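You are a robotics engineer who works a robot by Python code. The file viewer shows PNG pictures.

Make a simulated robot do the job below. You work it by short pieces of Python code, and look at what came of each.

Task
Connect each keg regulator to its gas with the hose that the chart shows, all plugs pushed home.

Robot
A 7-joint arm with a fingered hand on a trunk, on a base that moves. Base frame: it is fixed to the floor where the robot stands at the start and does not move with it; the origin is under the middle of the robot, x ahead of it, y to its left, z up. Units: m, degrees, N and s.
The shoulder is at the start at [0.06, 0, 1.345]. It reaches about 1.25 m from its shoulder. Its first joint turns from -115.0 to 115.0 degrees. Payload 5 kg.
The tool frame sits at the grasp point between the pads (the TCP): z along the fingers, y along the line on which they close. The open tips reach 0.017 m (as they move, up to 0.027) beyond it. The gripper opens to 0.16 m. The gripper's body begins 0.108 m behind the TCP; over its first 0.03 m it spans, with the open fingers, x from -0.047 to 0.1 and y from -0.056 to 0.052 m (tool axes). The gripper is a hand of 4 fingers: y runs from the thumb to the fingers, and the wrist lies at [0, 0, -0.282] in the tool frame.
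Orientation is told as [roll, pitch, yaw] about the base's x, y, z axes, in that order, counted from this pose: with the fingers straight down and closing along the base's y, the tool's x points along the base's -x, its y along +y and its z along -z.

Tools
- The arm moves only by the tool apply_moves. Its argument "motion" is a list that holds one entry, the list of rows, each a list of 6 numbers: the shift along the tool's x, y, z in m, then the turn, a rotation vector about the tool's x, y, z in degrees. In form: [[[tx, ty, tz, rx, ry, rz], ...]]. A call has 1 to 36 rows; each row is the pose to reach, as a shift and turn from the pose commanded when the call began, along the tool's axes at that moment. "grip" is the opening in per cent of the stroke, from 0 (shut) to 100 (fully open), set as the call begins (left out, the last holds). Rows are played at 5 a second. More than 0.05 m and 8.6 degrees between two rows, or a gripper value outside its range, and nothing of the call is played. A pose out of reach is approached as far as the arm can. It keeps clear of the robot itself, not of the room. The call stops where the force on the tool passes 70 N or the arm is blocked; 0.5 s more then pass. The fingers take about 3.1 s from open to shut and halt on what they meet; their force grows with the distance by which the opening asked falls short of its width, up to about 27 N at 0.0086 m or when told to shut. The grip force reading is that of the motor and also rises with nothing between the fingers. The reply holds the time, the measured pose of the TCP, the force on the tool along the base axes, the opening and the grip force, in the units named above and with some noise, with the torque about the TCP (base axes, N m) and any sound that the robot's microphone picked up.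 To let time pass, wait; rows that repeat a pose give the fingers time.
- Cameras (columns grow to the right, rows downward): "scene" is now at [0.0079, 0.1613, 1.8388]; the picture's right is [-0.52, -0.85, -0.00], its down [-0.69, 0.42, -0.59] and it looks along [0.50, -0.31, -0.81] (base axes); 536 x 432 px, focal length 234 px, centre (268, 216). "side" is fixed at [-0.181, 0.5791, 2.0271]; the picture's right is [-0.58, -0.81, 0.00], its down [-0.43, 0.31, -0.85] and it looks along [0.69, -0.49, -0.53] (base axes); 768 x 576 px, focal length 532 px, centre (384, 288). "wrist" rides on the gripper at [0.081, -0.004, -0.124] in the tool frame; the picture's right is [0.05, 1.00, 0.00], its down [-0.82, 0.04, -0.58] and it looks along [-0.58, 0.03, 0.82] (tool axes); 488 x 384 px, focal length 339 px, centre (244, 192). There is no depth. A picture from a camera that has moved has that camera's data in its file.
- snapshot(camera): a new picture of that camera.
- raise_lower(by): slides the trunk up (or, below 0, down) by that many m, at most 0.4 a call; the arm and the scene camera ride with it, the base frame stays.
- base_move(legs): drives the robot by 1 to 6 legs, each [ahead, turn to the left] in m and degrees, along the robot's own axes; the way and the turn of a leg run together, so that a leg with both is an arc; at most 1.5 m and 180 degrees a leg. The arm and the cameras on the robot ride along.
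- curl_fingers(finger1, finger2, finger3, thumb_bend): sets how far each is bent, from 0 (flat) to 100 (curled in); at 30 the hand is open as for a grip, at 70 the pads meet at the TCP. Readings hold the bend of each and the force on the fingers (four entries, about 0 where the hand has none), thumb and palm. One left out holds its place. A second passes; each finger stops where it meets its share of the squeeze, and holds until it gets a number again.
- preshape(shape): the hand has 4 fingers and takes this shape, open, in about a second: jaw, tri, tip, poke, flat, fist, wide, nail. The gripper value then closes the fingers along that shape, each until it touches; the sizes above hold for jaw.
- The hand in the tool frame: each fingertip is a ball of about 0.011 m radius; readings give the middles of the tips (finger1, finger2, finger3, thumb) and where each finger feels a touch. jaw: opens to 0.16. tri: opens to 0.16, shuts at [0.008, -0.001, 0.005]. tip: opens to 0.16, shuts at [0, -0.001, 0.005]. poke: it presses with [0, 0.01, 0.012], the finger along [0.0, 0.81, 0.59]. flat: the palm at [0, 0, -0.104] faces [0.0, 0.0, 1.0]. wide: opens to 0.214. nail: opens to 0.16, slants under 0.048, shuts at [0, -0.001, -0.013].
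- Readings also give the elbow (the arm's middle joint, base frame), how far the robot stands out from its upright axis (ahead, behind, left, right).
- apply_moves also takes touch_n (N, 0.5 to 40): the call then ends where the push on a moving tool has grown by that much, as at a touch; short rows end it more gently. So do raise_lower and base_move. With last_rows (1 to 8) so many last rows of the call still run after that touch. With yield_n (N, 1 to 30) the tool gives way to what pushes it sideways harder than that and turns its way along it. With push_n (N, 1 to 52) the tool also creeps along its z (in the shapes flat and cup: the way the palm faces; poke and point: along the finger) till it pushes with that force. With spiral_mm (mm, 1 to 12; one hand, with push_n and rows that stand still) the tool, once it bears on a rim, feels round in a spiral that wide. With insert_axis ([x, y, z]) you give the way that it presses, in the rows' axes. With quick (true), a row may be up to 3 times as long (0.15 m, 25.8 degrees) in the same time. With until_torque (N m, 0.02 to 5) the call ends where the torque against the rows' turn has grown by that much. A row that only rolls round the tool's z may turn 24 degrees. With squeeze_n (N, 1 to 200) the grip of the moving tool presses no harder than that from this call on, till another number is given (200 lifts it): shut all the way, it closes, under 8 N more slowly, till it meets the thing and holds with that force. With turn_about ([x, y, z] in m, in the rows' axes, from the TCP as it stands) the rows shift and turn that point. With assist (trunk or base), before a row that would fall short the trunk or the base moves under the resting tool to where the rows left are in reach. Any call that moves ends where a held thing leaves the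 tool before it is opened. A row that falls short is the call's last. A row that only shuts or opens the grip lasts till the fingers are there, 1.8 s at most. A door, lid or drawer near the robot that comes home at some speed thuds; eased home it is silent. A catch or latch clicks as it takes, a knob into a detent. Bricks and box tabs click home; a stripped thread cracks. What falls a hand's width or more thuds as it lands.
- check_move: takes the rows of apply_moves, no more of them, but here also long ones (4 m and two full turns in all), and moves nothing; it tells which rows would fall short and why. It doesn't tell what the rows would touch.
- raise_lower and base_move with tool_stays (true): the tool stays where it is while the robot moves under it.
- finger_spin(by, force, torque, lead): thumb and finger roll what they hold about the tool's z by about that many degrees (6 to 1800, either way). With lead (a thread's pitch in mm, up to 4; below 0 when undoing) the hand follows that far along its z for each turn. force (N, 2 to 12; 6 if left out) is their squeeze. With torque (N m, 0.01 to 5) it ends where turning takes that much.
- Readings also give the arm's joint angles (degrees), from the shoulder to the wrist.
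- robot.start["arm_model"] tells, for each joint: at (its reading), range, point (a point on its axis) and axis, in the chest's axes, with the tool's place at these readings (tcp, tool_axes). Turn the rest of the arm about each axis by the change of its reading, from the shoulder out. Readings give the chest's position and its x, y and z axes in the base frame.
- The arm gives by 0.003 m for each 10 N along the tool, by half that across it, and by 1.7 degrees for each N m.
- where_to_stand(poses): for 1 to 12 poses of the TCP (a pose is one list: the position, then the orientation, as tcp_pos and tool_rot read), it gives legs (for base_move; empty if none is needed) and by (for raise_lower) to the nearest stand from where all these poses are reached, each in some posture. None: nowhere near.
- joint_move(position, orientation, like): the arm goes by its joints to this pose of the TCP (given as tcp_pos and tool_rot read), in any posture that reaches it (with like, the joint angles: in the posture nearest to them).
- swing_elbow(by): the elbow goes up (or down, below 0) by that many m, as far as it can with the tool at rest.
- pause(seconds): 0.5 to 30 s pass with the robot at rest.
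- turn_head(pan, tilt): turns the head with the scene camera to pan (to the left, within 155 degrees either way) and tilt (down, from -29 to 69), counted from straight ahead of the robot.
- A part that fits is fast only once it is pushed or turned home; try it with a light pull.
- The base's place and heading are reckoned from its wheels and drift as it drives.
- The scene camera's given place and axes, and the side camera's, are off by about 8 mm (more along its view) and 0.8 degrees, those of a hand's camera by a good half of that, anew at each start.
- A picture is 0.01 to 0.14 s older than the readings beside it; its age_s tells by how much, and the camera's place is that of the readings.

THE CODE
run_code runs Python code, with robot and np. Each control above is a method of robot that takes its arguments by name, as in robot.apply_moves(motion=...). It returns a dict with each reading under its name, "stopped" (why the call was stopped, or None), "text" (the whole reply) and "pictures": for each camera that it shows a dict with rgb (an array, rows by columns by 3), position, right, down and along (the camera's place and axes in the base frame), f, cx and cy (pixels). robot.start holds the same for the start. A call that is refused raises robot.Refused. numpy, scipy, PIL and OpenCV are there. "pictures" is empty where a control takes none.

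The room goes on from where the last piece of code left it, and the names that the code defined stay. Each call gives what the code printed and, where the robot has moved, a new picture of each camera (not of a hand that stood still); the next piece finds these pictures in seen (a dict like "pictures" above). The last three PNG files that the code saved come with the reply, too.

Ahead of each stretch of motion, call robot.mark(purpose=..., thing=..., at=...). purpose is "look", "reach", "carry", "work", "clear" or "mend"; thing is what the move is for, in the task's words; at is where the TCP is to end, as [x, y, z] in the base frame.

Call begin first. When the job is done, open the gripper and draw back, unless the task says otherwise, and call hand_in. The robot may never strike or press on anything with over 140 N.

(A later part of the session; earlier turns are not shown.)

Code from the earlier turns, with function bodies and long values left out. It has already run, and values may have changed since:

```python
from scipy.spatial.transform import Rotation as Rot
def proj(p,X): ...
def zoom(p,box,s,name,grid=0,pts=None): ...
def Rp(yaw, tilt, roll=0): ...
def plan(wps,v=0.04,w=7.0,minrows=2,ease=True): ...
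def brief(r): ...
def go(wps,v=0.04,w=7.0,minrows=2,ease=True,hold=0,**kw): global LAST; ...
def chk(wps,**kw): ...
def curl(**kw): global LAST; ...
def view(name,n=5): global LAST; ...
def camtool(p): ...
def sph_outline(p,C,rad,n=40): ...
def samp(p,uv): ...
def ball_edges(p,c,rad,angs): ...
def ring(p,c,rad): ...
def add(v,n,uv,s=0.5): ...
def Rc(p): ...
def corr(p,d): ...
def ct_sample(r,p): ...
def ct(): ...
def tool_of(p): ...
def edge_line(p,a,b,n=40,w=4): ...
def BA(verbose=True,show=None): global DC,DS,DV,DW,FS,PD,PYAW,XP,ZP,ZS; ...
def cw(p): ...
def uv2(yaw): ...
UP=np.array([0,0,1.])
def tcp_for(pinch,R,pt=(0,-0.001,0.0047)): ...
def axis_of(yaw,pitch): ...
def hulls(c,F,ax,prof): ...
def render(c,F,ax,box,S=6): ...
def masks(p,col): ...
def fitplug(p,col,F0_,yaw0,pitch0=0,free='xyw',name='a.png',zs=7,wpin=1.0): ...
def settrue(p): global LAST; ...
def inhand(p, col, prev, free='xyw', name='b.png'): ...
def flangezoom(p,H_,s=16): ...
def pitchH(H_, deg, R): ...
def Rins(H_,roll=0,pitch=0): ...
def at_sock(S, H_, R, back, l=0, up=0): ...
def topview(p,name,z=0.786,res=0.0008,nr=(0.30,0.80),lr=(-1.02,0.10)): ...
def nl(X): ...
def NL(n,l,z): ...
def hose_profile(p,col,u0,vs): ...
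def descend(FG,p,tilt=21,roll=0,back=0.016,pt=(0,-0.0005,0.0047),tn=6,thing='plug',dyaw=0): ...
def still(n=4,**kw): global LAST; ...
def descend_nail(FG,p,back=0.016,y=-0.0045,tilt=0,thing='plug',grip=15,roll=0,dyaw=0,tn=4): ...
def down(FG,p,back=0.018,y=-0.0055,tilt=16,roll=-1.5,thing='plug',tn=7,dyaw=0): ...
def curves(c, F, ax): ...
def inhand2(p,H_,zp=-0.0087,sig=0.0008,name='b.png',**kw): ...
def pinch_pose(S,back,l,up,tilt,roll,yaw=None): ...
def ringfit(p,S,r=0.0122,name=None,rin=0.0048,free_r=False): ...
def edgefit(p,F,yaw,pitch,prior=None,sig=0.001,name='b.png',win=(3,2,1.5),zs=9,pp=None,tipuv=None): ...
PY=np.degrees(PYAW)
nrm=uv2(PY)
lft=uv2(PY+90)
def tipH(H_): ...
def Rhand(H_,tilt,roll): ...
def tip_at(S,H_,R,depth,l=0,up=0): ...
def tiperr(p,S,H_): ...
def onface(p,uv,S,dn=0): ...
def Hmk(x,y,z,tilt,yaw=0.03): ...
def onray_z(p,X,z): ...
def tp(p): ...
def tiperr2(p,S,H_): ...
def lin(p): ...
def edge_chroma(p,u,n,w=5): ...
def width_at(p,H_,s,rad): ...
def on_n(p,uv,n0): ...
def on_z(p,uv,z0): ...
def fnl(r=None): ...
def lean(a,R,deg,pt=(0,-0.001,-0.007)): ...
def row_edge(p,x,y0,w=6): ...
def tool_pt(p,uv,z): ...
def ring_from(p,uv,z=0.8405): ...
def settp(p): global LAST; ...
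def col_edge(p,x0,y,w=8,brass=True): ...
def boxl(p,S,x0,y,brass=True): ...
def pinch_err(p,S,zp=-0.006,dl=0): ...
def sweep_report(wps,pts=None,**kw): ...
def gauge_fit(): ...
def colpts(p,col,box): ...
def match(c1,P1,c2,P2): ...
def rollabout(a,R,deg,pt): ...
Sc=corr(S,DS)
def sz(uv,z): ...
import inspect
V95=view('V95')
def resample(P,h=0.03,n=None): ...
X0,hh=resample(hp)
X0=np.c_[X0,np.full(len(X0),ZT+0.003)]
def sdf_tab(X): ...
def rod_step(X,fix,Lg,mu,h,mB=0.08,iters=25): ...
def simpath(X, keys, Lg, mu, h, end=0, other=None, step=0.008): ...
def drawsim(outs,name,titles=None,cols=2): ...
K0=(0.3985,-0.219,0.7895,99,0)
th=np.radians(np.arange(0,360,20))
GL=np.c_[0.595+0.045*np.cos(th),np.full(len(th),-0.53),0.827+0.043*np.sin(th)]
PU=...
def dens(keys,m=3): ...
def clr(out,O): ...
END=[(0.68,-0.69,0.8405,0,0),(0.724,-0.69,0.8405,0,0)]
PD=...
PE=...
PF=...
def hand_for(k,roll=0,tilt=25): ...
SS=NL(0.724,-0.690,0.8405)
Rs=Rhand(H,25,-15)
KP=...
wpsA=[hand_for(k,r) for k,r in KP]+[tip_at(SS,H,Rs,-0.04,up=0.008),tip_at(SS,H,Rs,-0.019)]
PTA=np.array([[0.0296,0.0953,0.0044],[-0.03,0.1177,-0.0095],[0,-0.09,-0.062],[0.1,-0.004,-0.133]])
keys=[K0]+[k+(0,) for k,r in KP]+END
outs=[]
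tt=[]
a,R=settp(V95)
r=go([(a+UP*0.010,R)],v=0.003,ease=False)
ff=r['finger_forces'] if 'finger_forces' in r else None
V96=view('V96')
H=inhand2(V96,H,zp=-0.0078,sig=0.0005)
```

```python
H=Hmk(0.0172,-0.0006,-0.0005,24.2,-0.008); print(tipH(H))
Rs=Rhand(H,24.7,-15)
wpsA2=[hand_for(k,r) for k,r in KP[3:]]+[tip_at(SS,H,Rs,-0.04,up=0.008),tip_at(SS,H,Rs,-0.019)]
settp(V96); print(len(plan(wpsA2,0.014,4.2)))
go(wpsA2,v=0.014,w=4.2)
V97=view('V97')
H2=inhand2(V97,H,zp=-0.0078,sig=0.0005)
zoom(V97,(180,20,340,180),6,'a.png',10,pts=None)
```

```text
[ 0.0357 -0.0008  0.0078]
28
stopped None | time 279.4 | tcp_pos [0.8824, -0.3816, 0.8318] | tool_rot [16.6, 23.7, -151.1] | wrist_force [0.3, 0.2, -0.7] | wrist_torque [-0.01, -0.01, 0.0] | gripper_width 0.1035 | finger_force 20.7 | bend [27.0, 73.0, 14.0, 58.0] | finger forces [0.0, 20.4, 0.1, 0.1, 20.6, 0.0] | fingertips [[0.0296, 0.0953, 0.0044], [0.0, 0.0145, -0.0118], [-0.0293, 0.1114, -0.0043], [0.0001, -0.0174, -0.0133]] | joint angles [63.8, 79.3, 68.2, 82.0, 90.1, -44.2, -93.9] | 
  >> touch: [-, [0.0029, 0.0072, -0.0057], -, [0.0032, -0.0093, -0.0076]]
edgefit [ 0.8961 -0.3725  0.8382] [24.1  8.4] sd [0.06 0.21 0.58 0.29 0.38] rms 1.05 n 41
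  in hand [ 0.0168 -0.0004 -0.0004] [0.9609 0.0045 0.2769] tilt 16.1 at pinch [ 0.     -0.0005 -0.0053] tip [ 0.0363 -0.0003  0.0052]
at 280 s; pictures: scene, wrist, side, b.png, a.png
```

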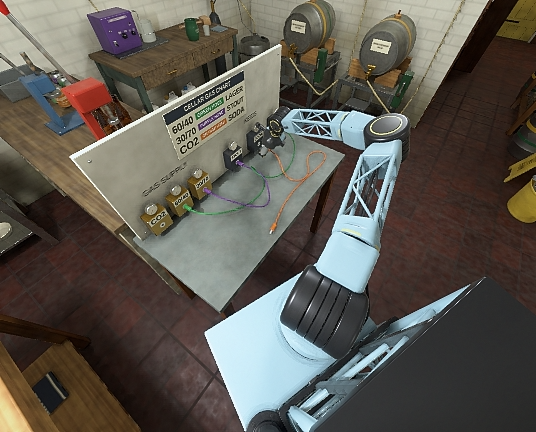

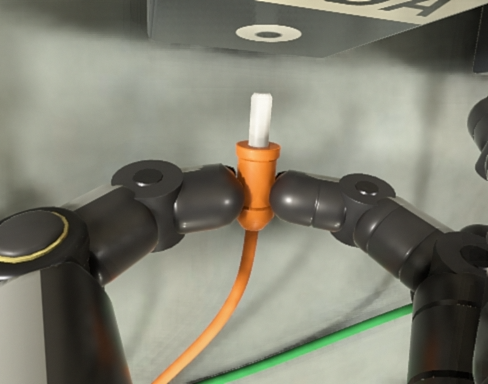

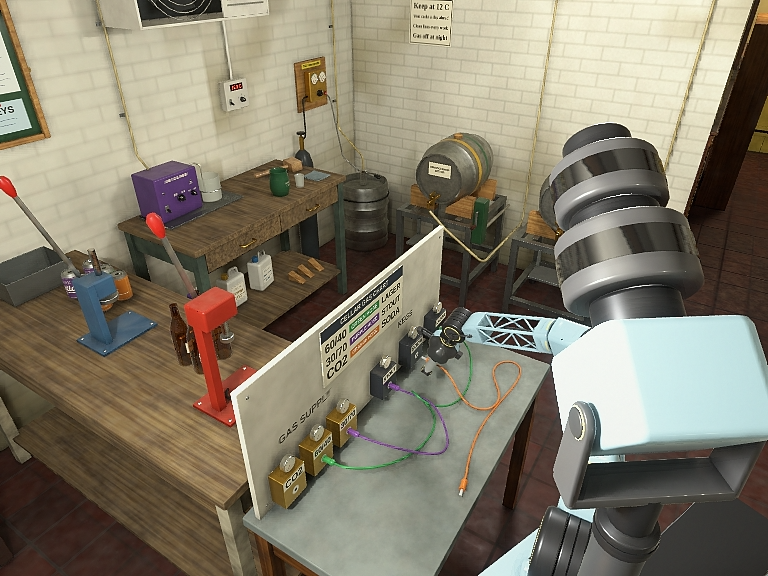

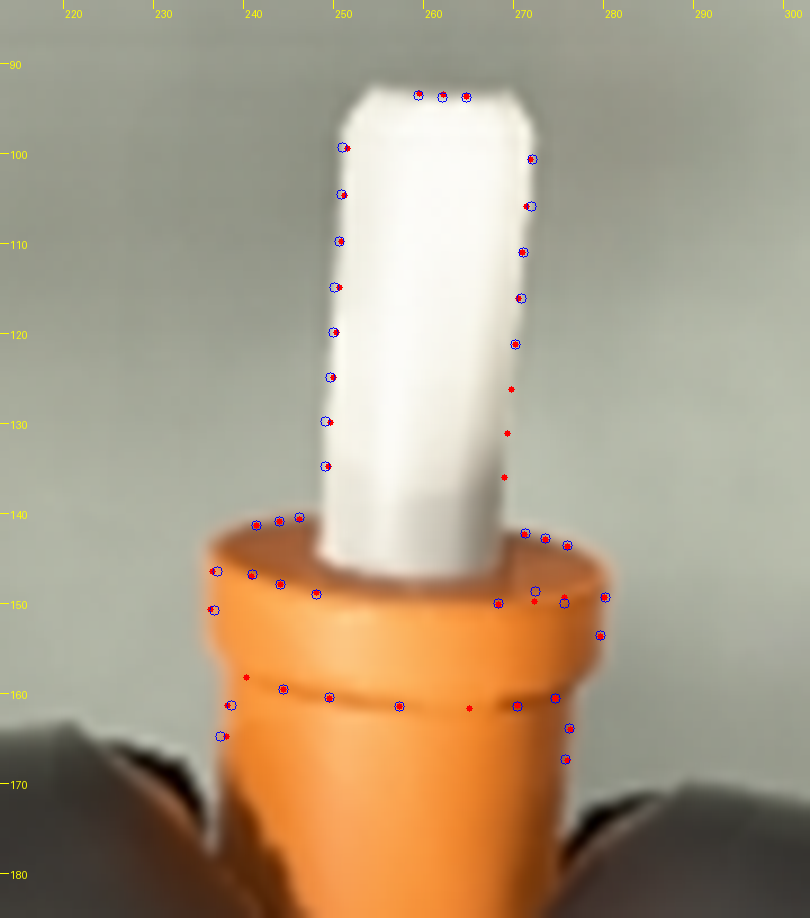

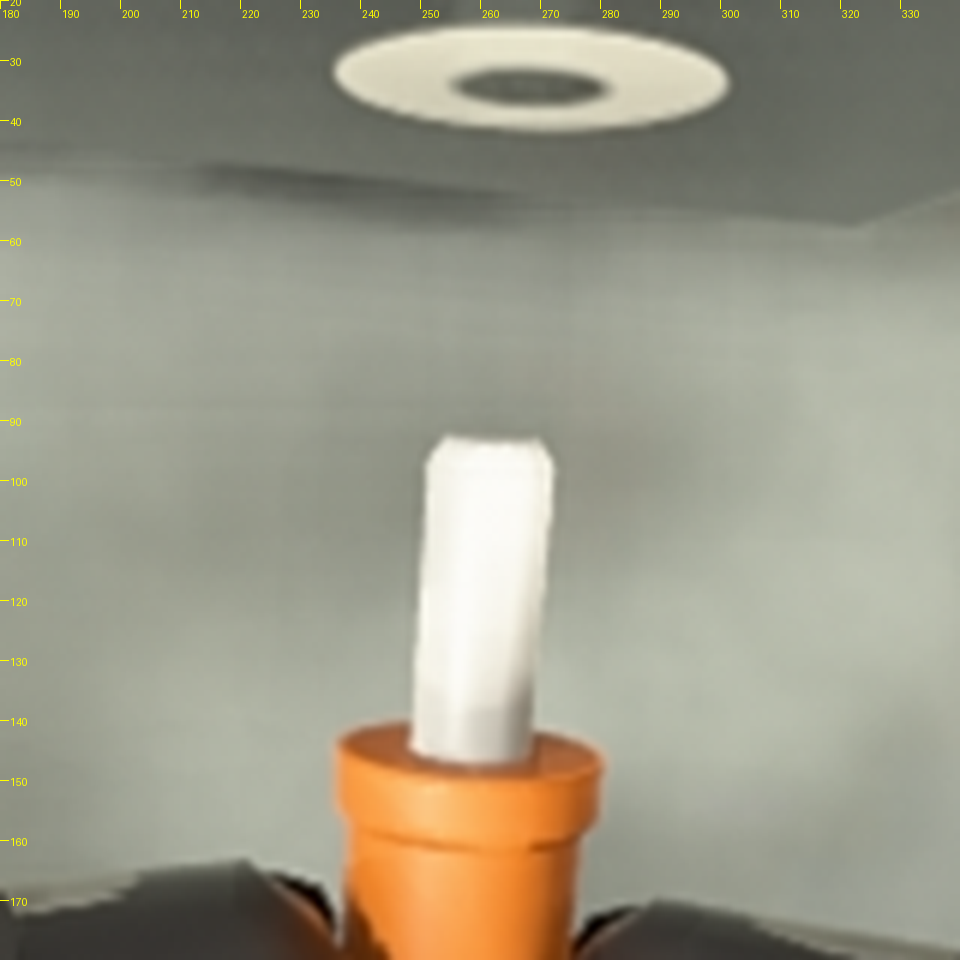

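```python
print(on_z(V97,(268.5,33),0.8405))
Sr=ringfit(V97,NL(*on_z(V97,(268.5,33),0.8405)),0.0125); print(nl(Sr))
Hs=[inhand2(V97,H2,zp=zp,sig=0.0001,name=None) for zp in (-0.0078,-0.007,-0.006)]
for h in Hs: tiperr(V97,Sr,h)
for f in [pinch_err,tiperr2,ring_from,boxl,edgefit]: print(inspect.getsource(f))
```

```text
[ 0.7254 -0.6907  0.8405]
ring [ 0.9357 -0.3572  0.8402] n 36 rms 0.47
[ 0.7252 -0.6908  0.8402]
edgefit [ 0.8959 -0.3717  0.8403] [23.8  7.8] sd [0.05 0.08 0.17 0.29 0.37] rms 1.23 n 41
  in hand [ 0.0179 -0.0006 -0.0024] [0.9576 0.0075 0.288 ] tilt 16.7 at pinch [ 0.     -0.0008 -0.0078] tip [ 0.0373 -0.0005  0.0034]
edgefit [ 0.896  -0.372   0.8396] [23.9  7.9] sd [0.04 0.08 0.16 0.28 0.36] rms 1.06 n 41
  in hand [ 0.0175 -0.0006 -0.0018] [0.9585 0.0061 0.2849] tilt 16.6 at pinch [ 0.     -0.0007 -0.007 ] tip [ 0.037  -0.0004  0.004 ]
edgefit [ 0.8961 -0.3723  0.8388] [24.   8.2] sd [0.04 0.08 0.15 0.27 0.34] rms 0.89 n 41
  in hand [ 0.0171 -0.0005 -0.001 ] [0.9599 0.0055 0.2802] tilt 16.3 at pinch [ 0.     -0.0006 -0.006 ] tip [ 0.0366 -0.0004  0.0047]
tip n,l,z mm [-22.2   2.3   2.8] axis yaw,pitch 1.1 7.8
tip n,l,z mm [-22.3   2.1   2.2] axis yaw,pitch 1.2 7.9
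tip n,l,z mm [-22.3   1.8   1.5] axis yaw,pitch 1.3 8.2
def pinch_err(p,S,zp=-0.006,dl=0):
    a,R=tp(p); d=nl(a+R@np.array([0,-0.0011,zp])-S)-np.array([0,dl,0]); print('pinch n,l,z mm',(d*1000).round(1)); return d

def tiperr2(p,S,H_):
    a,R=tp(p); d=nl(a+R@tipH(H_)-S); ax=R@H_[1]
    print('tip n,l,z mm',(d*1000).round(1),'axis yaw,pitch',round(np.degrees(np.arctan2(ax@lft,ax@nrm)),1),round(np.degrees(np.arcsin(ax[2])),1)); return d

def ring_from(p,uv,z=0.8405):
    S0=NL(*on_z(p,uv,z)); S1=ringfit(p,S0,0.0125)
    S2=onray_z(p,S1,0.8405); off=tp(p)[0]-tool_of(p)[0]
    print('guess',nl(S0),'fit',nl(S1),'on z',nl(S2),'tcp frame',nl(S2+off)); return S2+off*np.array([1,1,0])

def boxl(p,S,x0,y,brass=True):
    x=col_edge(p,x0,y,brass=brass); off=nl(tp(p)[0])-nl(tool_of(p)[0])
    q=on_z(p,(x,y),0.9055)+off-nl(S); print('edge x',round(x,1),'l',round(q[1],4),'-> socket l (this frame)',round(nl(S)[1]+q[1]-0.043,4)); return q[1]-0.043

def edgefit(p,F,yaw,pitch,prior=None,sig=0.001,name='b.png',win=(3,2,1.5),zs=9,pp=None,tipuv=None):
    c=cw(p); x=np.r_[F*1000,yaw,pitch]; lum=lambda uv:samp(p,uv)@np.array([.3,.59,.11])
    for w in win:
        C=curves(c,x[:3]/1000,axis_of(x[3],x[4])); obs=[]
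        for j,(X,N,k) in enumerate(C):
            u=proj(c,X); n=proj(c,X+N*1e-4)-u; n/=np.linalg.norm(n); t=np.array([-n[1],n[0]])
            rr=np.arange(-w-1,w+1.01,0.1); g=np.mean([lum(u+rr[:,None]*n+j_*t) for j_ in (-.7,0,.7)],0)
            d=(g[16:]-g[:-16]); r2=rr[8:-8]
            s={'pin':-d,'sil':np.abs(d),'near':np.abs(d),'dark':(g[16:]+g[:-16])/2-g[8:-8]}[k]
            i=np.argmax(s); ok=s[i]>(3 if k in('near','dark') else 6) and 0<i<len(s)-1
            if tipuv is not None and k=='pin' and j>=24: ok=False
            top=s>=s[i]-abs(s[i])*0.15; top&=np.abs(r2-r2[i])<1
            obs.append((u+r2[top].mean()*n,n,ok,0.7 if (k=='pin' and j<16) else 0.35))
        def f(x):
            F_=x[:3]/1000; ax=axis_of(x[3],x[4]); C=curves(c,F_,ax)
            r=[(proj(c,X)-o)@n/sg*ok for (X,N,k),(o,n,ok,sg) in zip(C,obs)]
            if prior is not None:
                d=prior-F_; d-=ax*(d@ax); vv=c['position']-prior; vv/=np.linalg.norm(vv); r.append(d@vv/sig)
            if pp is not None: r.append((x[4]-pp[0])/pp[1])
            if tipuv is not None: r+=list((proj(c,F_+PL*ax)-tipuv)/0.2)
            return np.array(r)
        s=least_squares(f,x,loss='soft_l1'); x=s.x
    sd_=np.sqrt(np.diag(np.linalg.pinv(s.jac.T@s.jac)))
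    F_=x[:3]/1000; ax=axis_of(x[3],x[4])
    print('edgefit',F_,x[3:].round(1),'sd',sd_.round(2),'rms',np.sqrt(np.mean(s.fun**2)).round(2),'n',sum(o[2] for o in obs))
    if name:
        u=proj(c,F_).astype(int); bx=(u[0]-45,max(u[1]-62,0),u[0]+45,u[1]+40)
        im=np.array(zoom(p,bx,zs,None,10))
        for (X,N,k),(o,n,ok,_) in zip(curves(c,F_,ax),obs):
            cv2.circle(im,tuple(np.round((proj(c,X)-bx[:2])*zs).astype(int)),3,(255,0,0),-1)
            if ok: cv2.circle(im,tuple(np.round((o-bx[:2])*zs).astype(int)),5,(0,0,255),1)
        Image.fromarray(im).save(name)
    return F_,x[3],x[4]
at 280 s; pictures: none, as the robot has not moved
```

```python
H=Hs[1]
a,R=settp(V97); off=a-tool_of(V97)[0]; print(off, Rot.from_matrix(R@tool_of(V97)[1].T).as_rotvec(degrees=True))
Sr[2]=0.8403
Rs=Rhand(H,17.3,-15)
w=tip_at(Sr+off,H,Rs,-0.004)
robot.mark(purpose='carry',thing='orange hose plug',at=[float(x) for x in w[0]])
go([w],v=0.005,w=2.0)
V98=view('V98')
H2=inhand2(V98,H,zp=-0.0068,sig=0.0002)
tiperr(V98,Sr,H2); tiperr2(V98,Sr+off,H2)
zoom(V98,(180,40,340,200),6,'a.png',10,pts=[proj(cw(V98),Sr)])
```

```text
[-0.0004 -0.0009  0.0005] [0. 0. 0.]
stopped None | time 281.2 | tcp_pos [0.8999, -0.3757, 0.835] | tool_rot [15.4, 16.4, -152.0] | wrist_force [-0.1, -0.1, -0.5] | wrist_torque [0.03, -0.01, 0.0] | gripper_width 0.1035 | finger_force 20.1 | bend [27.0, 73.0, 14.0, 58.0] | finger forces [0.1, 20.5, 0.0, 0.0, 20.4, 0.1] | fingertips [[0.0296, 0.0953, 0.0044], [0.0, 0.0145, -0.0118], [-0.0293, 0.1114, -0.0043], [0.0001, -0.0174, -0.0133]] | joint angles [57.8, 78.8, 67.3, 74.9, 94.3, -52.4, -97.4] | 
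  >> touch: [-, [0.0033, 0.0072, -0.0059], -, [0.0024, -0.009, -0.0084]]
edgefit [ 0.9153 -0.3671  0.8408] [23.7  3.2] sd [0.05 0.13 0.26 0.3  0.36] rms 0.91 n 35
  in hand [ 0.0178 -0.0007 -0.0023] [0.9706 0.0105 0.2404] tilt 13.9 at pinch [ 0.     -0.0009 -0.0067] tip [ 0.0375 -0.0005  0.0026]
tip n,l,z mm [-2.4 -0.9  1.7] axis yaw,pitch 0.9 3.2
tip n,l,z mm [-2.6  0.3  2. ] axis yaw,pitch 0.9 3.2
at 281 s; pictures: scene, wrist, side, b.png, a.png
```

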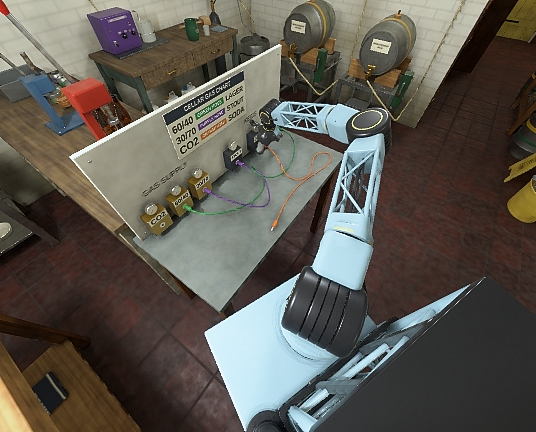

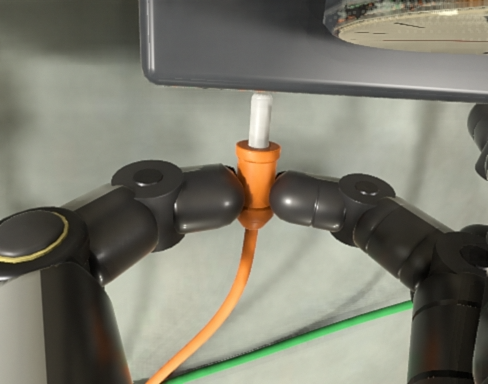

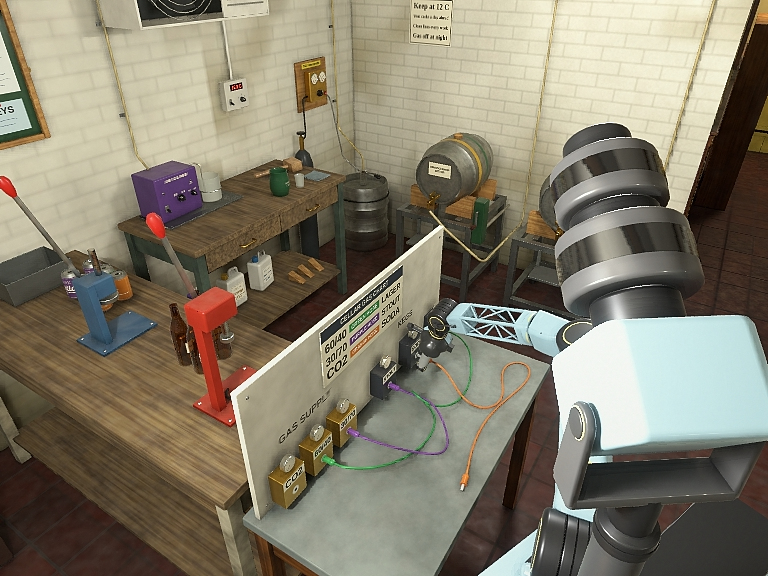

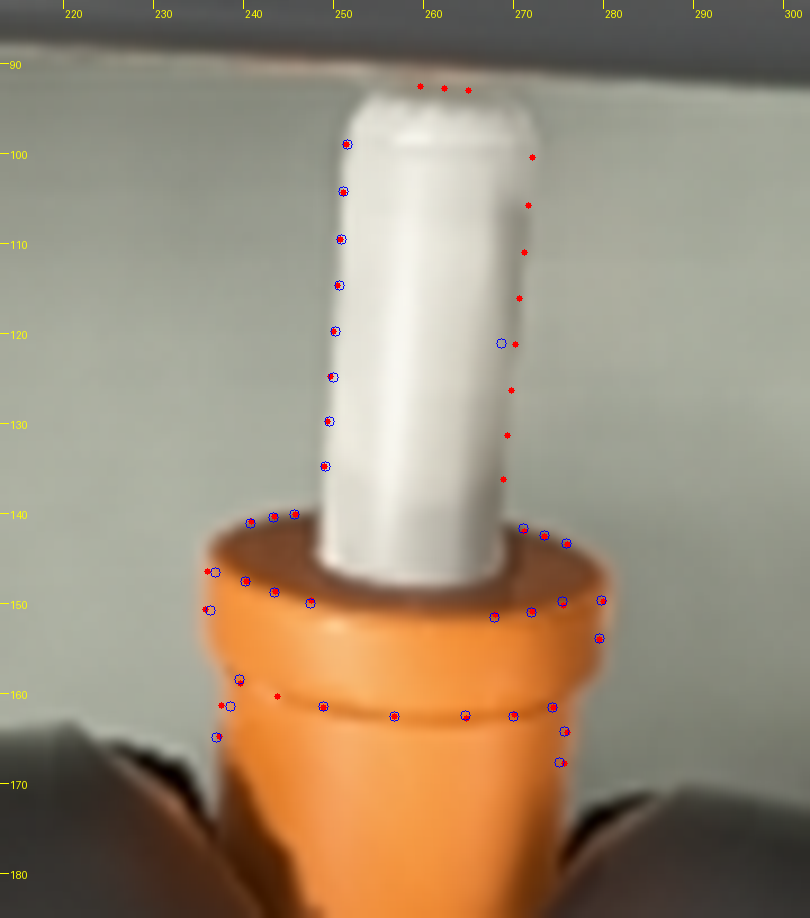

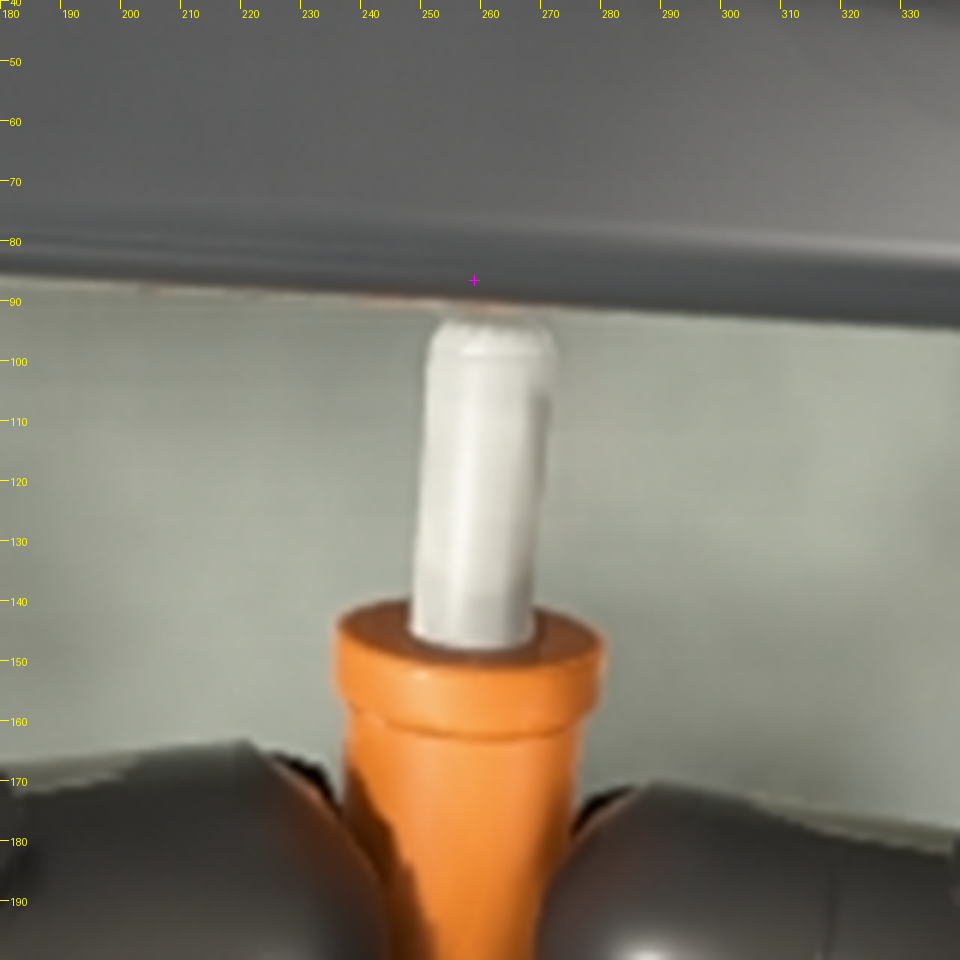

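```python
a,R=tp(V98); off2=a-tool_of(V98)[0]; print(off2)
for y in (30,45,60):
    try: boxl(V98,Sr+off,141,y,brass=False)
    except Exception as e: print(e)
c=cw(V98)
cs=[Sr+lft*0.043+UP*0.066+nrm*d for d in (0,0.01,0.02,0.03)]+[Sr+lft*x+UP*0.066 for x in (0.02,0,-0.02)]
zoom(V98,(120,0,340,130),5,'a.png',10,pts=[proj(c,x) for x in cs])
# same test on the STOUT box is not stored; use V97's lower corners
c=cw(V97); zoom(V97,(120,0,488,100),3.5,'b.png',10,pts=[proj(c,Sr+lft*x+UP*z) for x in (0.043,-0.043) for z in (-0.033,0,0.02)])
```

```text
[-0.001   0.0001  0.0008]
edge x 141.3 l 0.0439 -> socket l (this frame) -0.6905
edge x 141.3 l 0.044 -> socket l (this frame) -0.6905
edge x 142.3 l 0.0439 -> socket l (this frame) -0.6906
at 281 s; pictures: a.png, b.png
```

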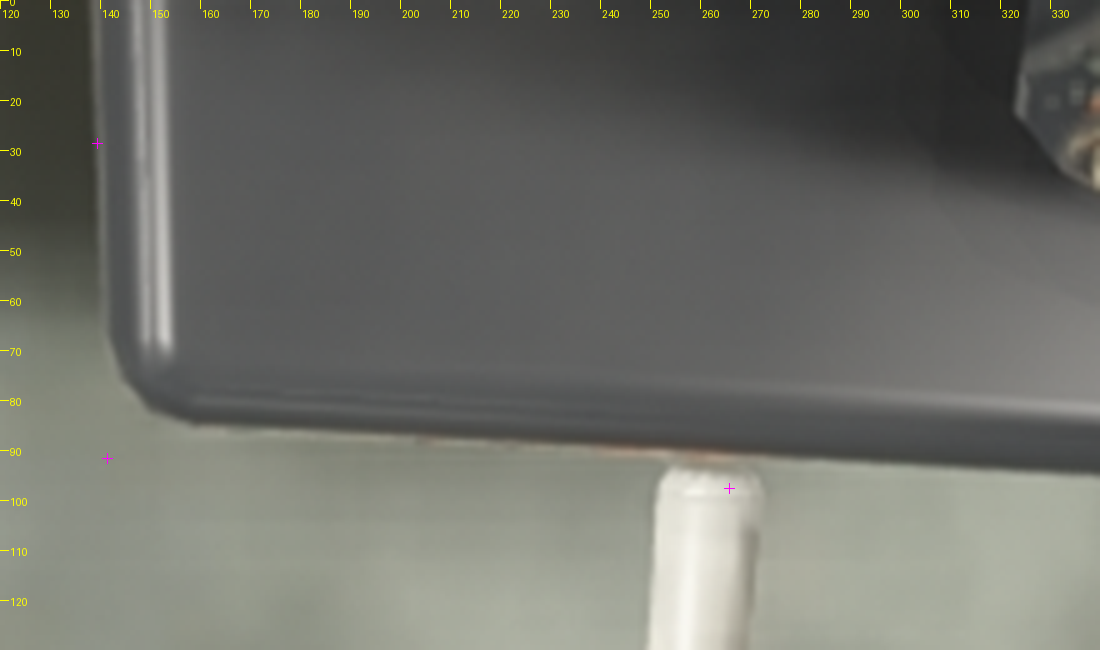

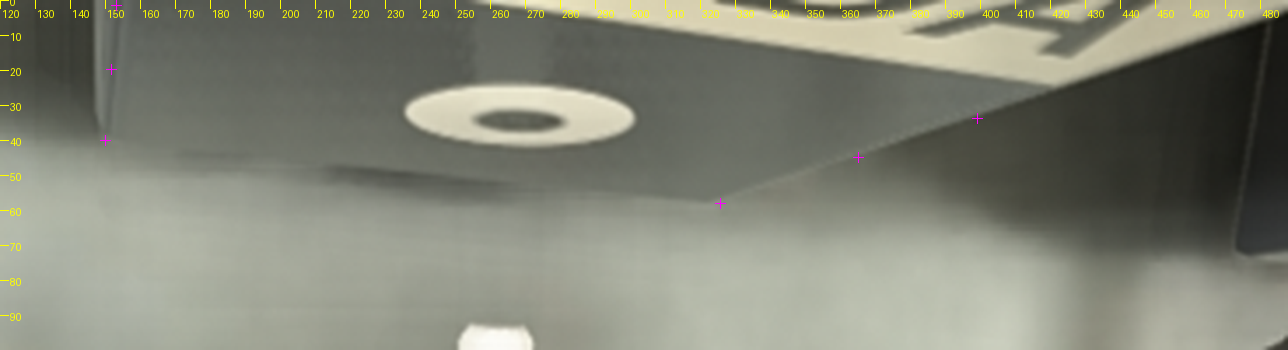

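```python
H=H2
a,R=settp(V98)
SrT=Sr+off2   # socket in the TCP frame
d=lft*0.0008-UP*0.0020
robot.mark(purpose='work',thing='orange hose plug into SODA',at=[float(x) for x in a+nrm*0.024])
go([(a+d+nrm*0.0008,R),(a+d+nrm*0.005,R),(a+d+nrm*0.010+UP*0.0006,R)],v=0.0018,ease=False,touch_n=4)
V99=view('V99'); print(fnl() if callable(fnl) else '')
H2=inhand2(V99,H,zp=-0.0068,sig=0.0002)
tiperr(V99,Sr,H2); pinch_err(V99,SrT,-0.0068)
```

```text
stopped stopped in row 7: the force on the tool changed by as much as was asked; the commanded pose now lies on the row's line, as far along as the tool got | time 283.6 | tcp_pos [0.9075, -0.3728, 0.8323] | tool_rot [15.5, 16.5, -152.2] | wrist_force [1.2, -3.6, -0.1] | wrist_torque [0.01, 0.03, -0.13] | gripper_width 0.1031 | finger_force 21.3 | bend [27.0, 73.0, 14.0, 58.0] | finger forces [0.0, 23.0, 0.0, 0.0, 20.5, 0.0] | fingertips [[0.0296, 0.0953, 0.0044], [0.0, 0.0145, -0.0118], [-0.0293, 0.1114, -0.0043], [0.0001, -0.0174, -0.0133]] | joint angles [56.9, 79.1, 67.2, 73.8, 94.3, -52.5, -97.3] | 
  >> touch: [-, [0.0045, 0.0076, -0.0067], -, [0.0014, -0.0093, -0.0078]]
  >> stopped in row 7: the force on the tool changed by as much as was asked; the commanded pose now lies on the row's line, as far along as the tool got
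F n,l,z [-0.3 -3.8 -0.1]
[-0.2832 -3.7842 -0.1   ]
edgefit [ 0.9224 -0.3627  0.8409] [23.2  4.4] sd [0.05 0.13 0.25 0.38 0.36] rms 0.79 n 25
  in hand [ 0.0179 -0.0002 -0.0026] [0.9744 0.0213 0.2238] tilt 12.9 at pinch [ 0.     -0.0005 -0.0067] tip [0.0377 0.0003 0.0019]
tip n,l,z mm [5.8 0.2 2.1] axis yaw,pitch 0.5 4.4
pinch n,l,z mm [-32.8  -1.   -2.5]
at 284 s; pictures: scene, wrist, side, b.png
```

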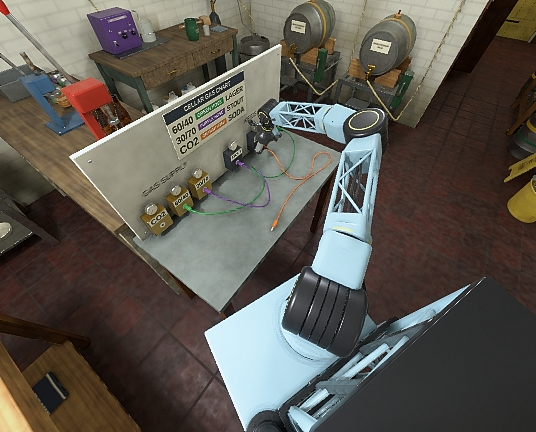

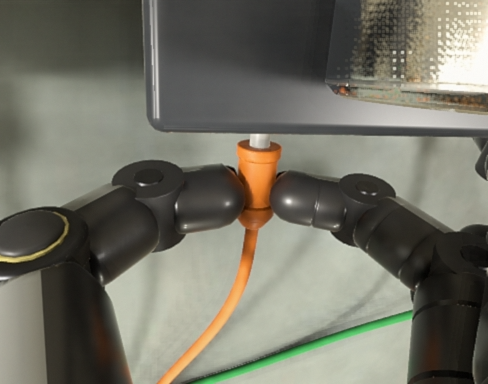

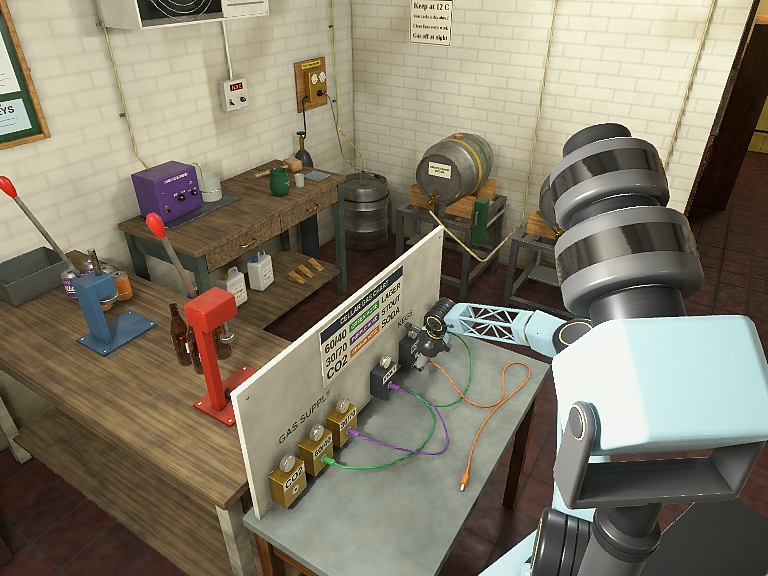

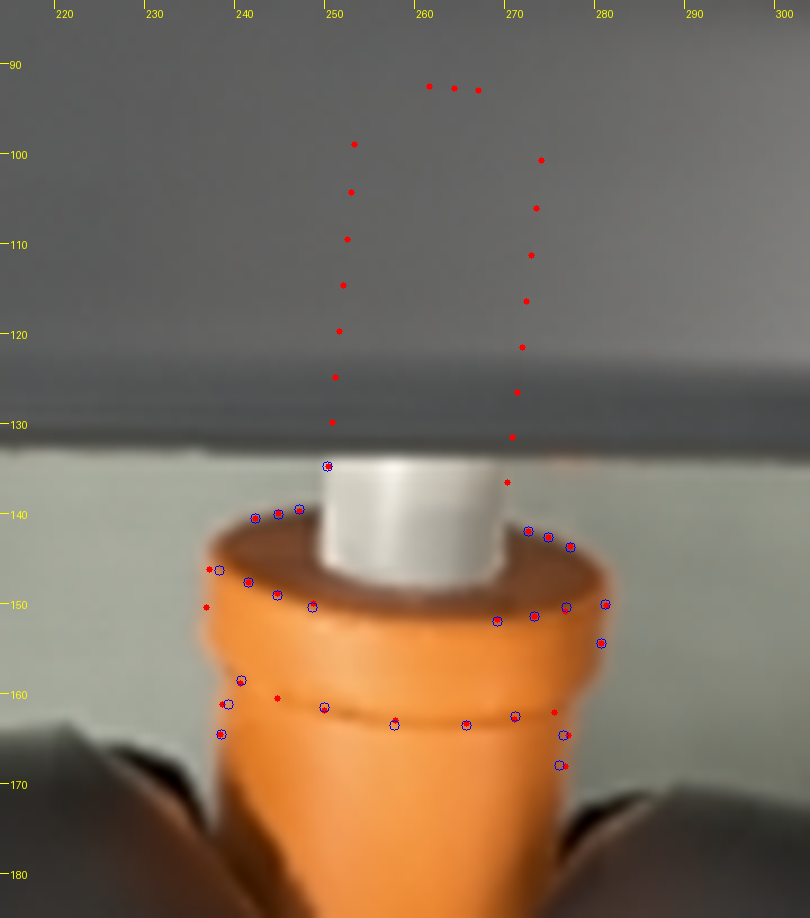

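```python
a,R=settp(V99)
UPP=UP*np.cos(np.radians(15))+lft*np.sin(np.radians(15))
d=UPP*0.0025-lft*0.0010
pt=(0,-0.0007,-0.0067)
w1=lean(a+d+nrm*0.002,R,2.5,pt); w2=lean(a+d+nrm*0.008,R,7,pt)
go([w1,w2],v=0.002,w=1.5,ease=False,touch_n=14)
V100=view('V100'); fnl()
H2=inhand2(V100,Hmk(0.017,-0.0005,-0.0002,22,0.01),zp=-0.0068,sig=0.0002)
tiperr(V100,Sr,H2); pinch_err(V100,SrT,-0.0068)
```

```text
stopped None | time 285.1 | tcp_pos [0.9135, -0.3704, 0.8341] | tool_rot [15.9, 23.2, -150.2] | wrist_force [-8.7, -3.2, -2.2] | wrist_torque [0.01, 0.05, 0.01] | gripper_width 0.1032 | finger_force 23.1 | bend [27.0, 73.0, 14.0, 58.0] | finger forces [0.1, 22.7, 0.1, 0.1, 23.2, 0.1] | fingertips [[0.0296, 0.0953, 0.0044], [0.0, 0.0145, -0.0118], [-0.0293, 0.1114, -0.0043], [0.0001, -0.0174, -0.0133]] | joint angles [60.0, 80.5, 68.8, 76.4, 93.0, -46.1, -98.0] | 
  >> touch: [-, [0.0037, 0.0084, -0.0064], -, [0.003, -0.0095, -0.0065]]
F n,l,z [-9.3  0.4 -2.2]
edgefit [ 0.9261 -0.3626  0.841 ] [24.3  3.7] sd [0.04 0.1  0.22 0.33 0.33] rms 0.72 n 31
  in hand [ 0.0165 -0.0006 -0.0007] [0.9386 0.0008 0.345 ] tilt 20.2 at pinch [ 0.     -0.0006 -0.0068] tip [ 0.0355 -0.0005  0.0063]
tip n,l,z mm [ 9.2 -0.7  2. ] axis yaw,pitch 1.6 3.7
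pinch n,l,z mm [-27.5  -1.6  -1.3]
at 285 s; pictures: scene, wrist, side, b.png
```

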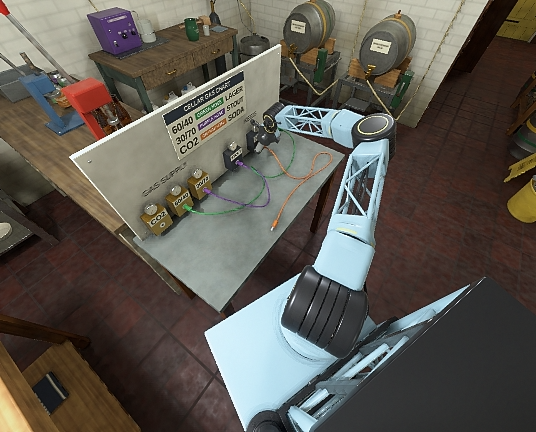

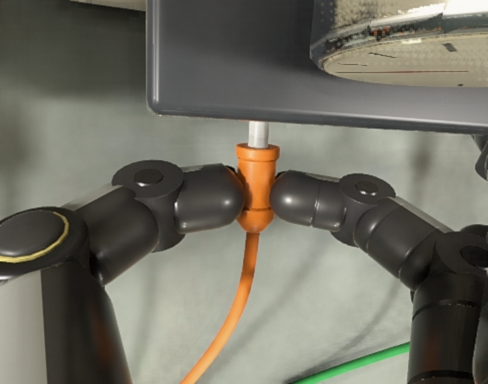

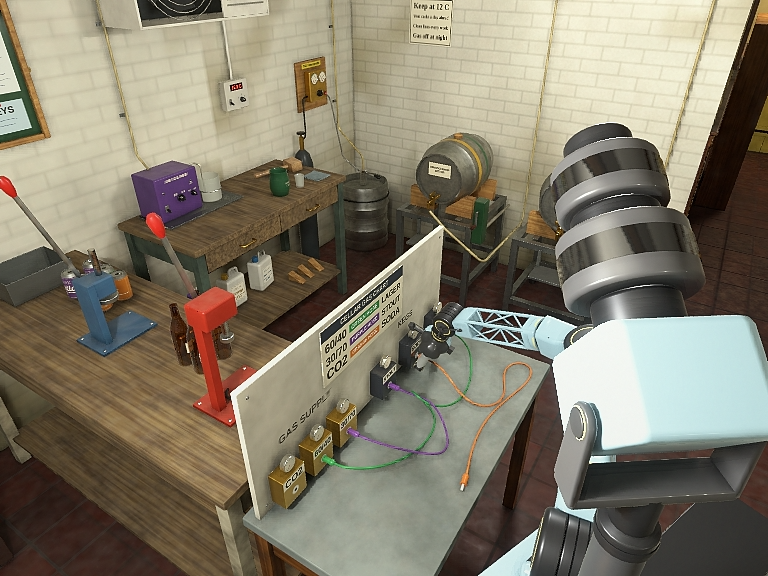

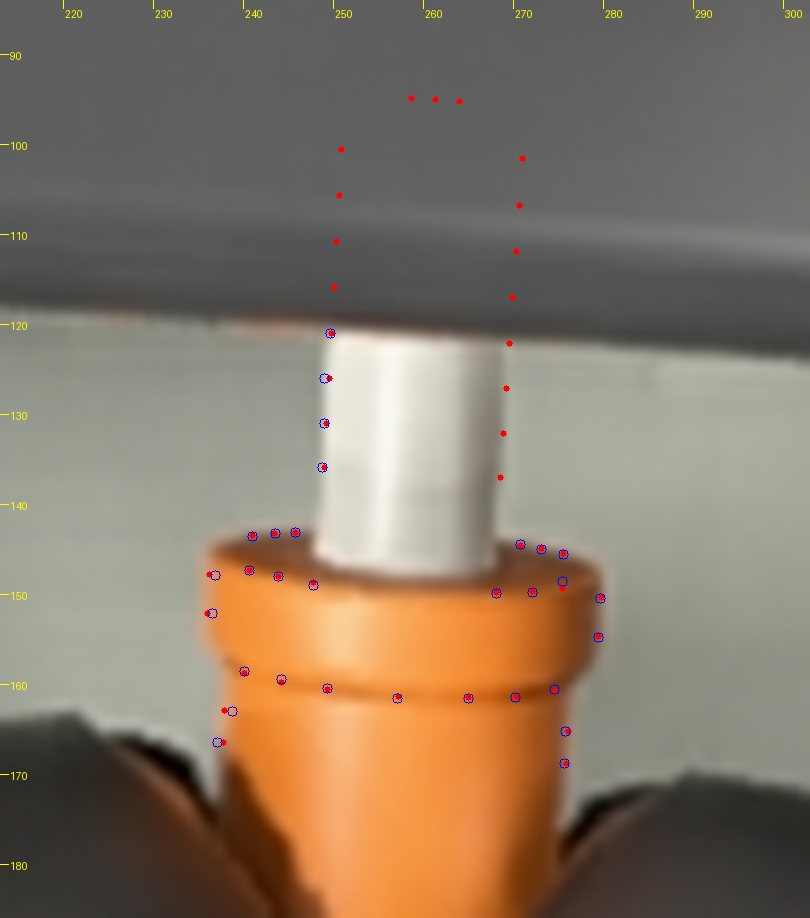

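```python
a,R=settp(V100)
tp_=tipH(H2)
a1,R1=lean(a,R,-2.5,tp_)
print(nl(a1-a)*1000)
r=go([(a1+nrm*0.002,R1),(a1+nrm*0.020,R1)],v=0.002,w=1.3,ease=False,touch_n=20)
print(r['text'][-400:])
V101=view('V101'); fnl()
pinch_err(V101,SrT,-0.0068)
zoom(V101,(180,100,340,260),6,'a.png',10)
```

```text
[-0.3518  0.3836  1.4844]
stopped None | time 287.5 | tcp_pos [0.9269, -0.3633, 0.8349] | tool_rot [15.7, 20.6, -151.2] | wrist_force [-21.0, -6.6, -2.0] | wrist_torque [0.04, -0.1, 0.01] | gripper_width 0.1032 | finger_force 23.5 | bend [27.0, 73.0, 14.0, 58.0] | finger forces [0.0, 22.5, 0.0, 0.0, 25.3, 0.0] | fingertips [[0.0296, 0.0953, 0.0044], [0.0, 0.0145, -0.0118], [-0.0293, 0.1114, -0.0043], [0.0001, -0.0174, -0.0133]] | joint angles [56.8, 80.4, 68.3, 72.9, 94.1, -49.1, -98.2] | 
  >> touch: [-, [0.0044, 0.0081, -0.0058], -, [0.0041, -0.0083, -0.0062]]
  >> heard: snap
49.1, -98.2]
elbow: [0.3646, -0.3909, 1.214]
joints allow a turn about the tool's z of: [300.0, -70.0]
trunk travel left (down, up): [-0.502, 0.488]
robot x, y, heading: [0.0038, 0.0009, -0.2]
stands out: [1.007, 0.31, 0.35, 0.493]
chest position: [0.0004, -0.0006, 1.1467]
chest axes: [[1.0, -0.0006, 0.0008], [0.0006, 1.0, 0.0006], [-0.0008, -0.0006, 1.0]]
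head pan, tilt: [-31.6, 53.7]
heard: snap
F n,l,z [-21.9   2.   -2. ]
pinch n,l,z mm [-12.   -0.4   0.2]
at 288 s; pictures: scene, wrist, side, a.png
```

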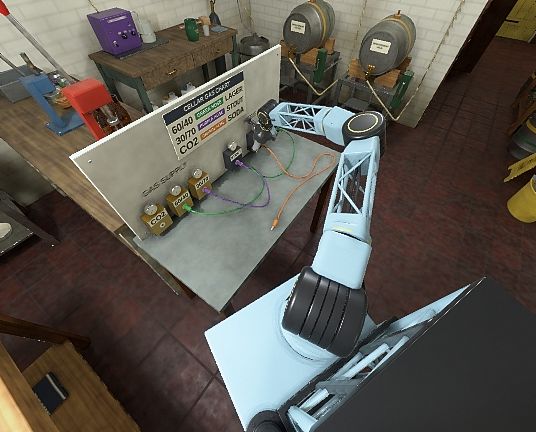

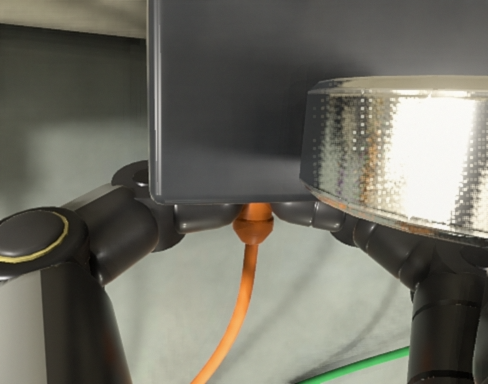

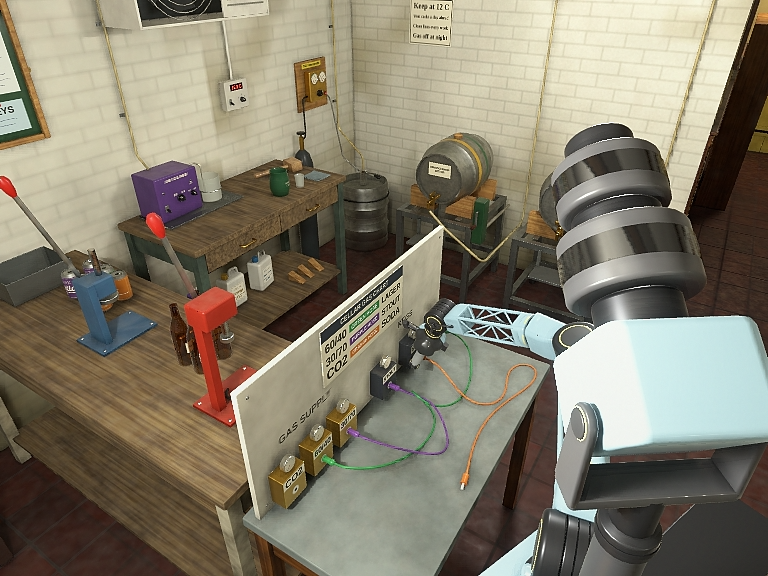

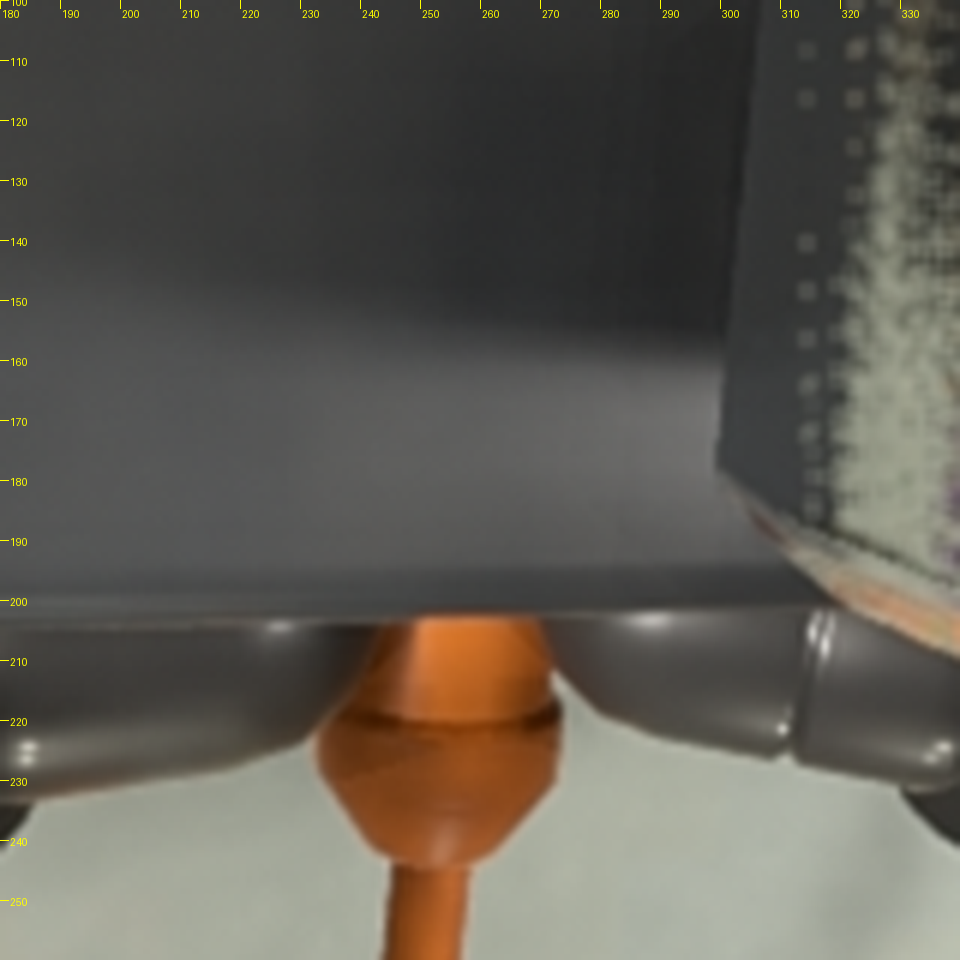

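```python
a,R=settp(V101)
robot.mark(purpose='work',thing='orange hose plug in SODA (light pull check)',at=[float(x) for x in a-nrm*0.004])
go([(a-nrm*0.0105,R)],v=0.003,ease=False,hold=2)
V102=view('V102'); fnl()
pinch_err(V102,SrT,-0.0068)
zoom(V102,(180,100,340,260),6,'a.png',10)
S2=dict(Sc); S2['rgb']=np.mean([robot.snapshot(camera='side')['pictures']['side']['rgb'].astype(float) for i in range(5)],0)
topview(S2,'b.png')
```

```text
stopped None | time 288.8 | tcp_pos [0.9264, -0.3629, 0.8353] | tool_rot [15.8, 20.9, -150.8] | wrist_force [5.8, -0.4, -2.3] | wrist_torque [-0.01, 0.09, -0.05] | gripper_width 0.1032 | finger_force 20.2 | bend [27.0, 73.0, 14.0, 58.0] | finger forces [0.1, 21.7, 0.0, 0.0, 19.5, 0.0] | fingertips [[0.0296, 0.0953, 0.0044], [0.0, 0.0145, -0.0118], [-0.0293, 0.1114, -0.0043], [0.0001, -0.0174, -0.0133]] | joint angles [57.3, 80.2, 68.3, 73.6, 94.0, -48.7, -98.2] | 
  >> mean force: [4.42, -0.91, -2.92]
  >> touch: [-, [0.0041, 0.0084, -0.0049], -, [0.0029, -0.0087, -0.0076]]
F n,l,z [ 5.2 -2.6 -2.3]
pinch n,l,z mm [-12.2   0.2   0.4]
at 289 s; pictures: scene, wrist, side, a.png, b.png
```

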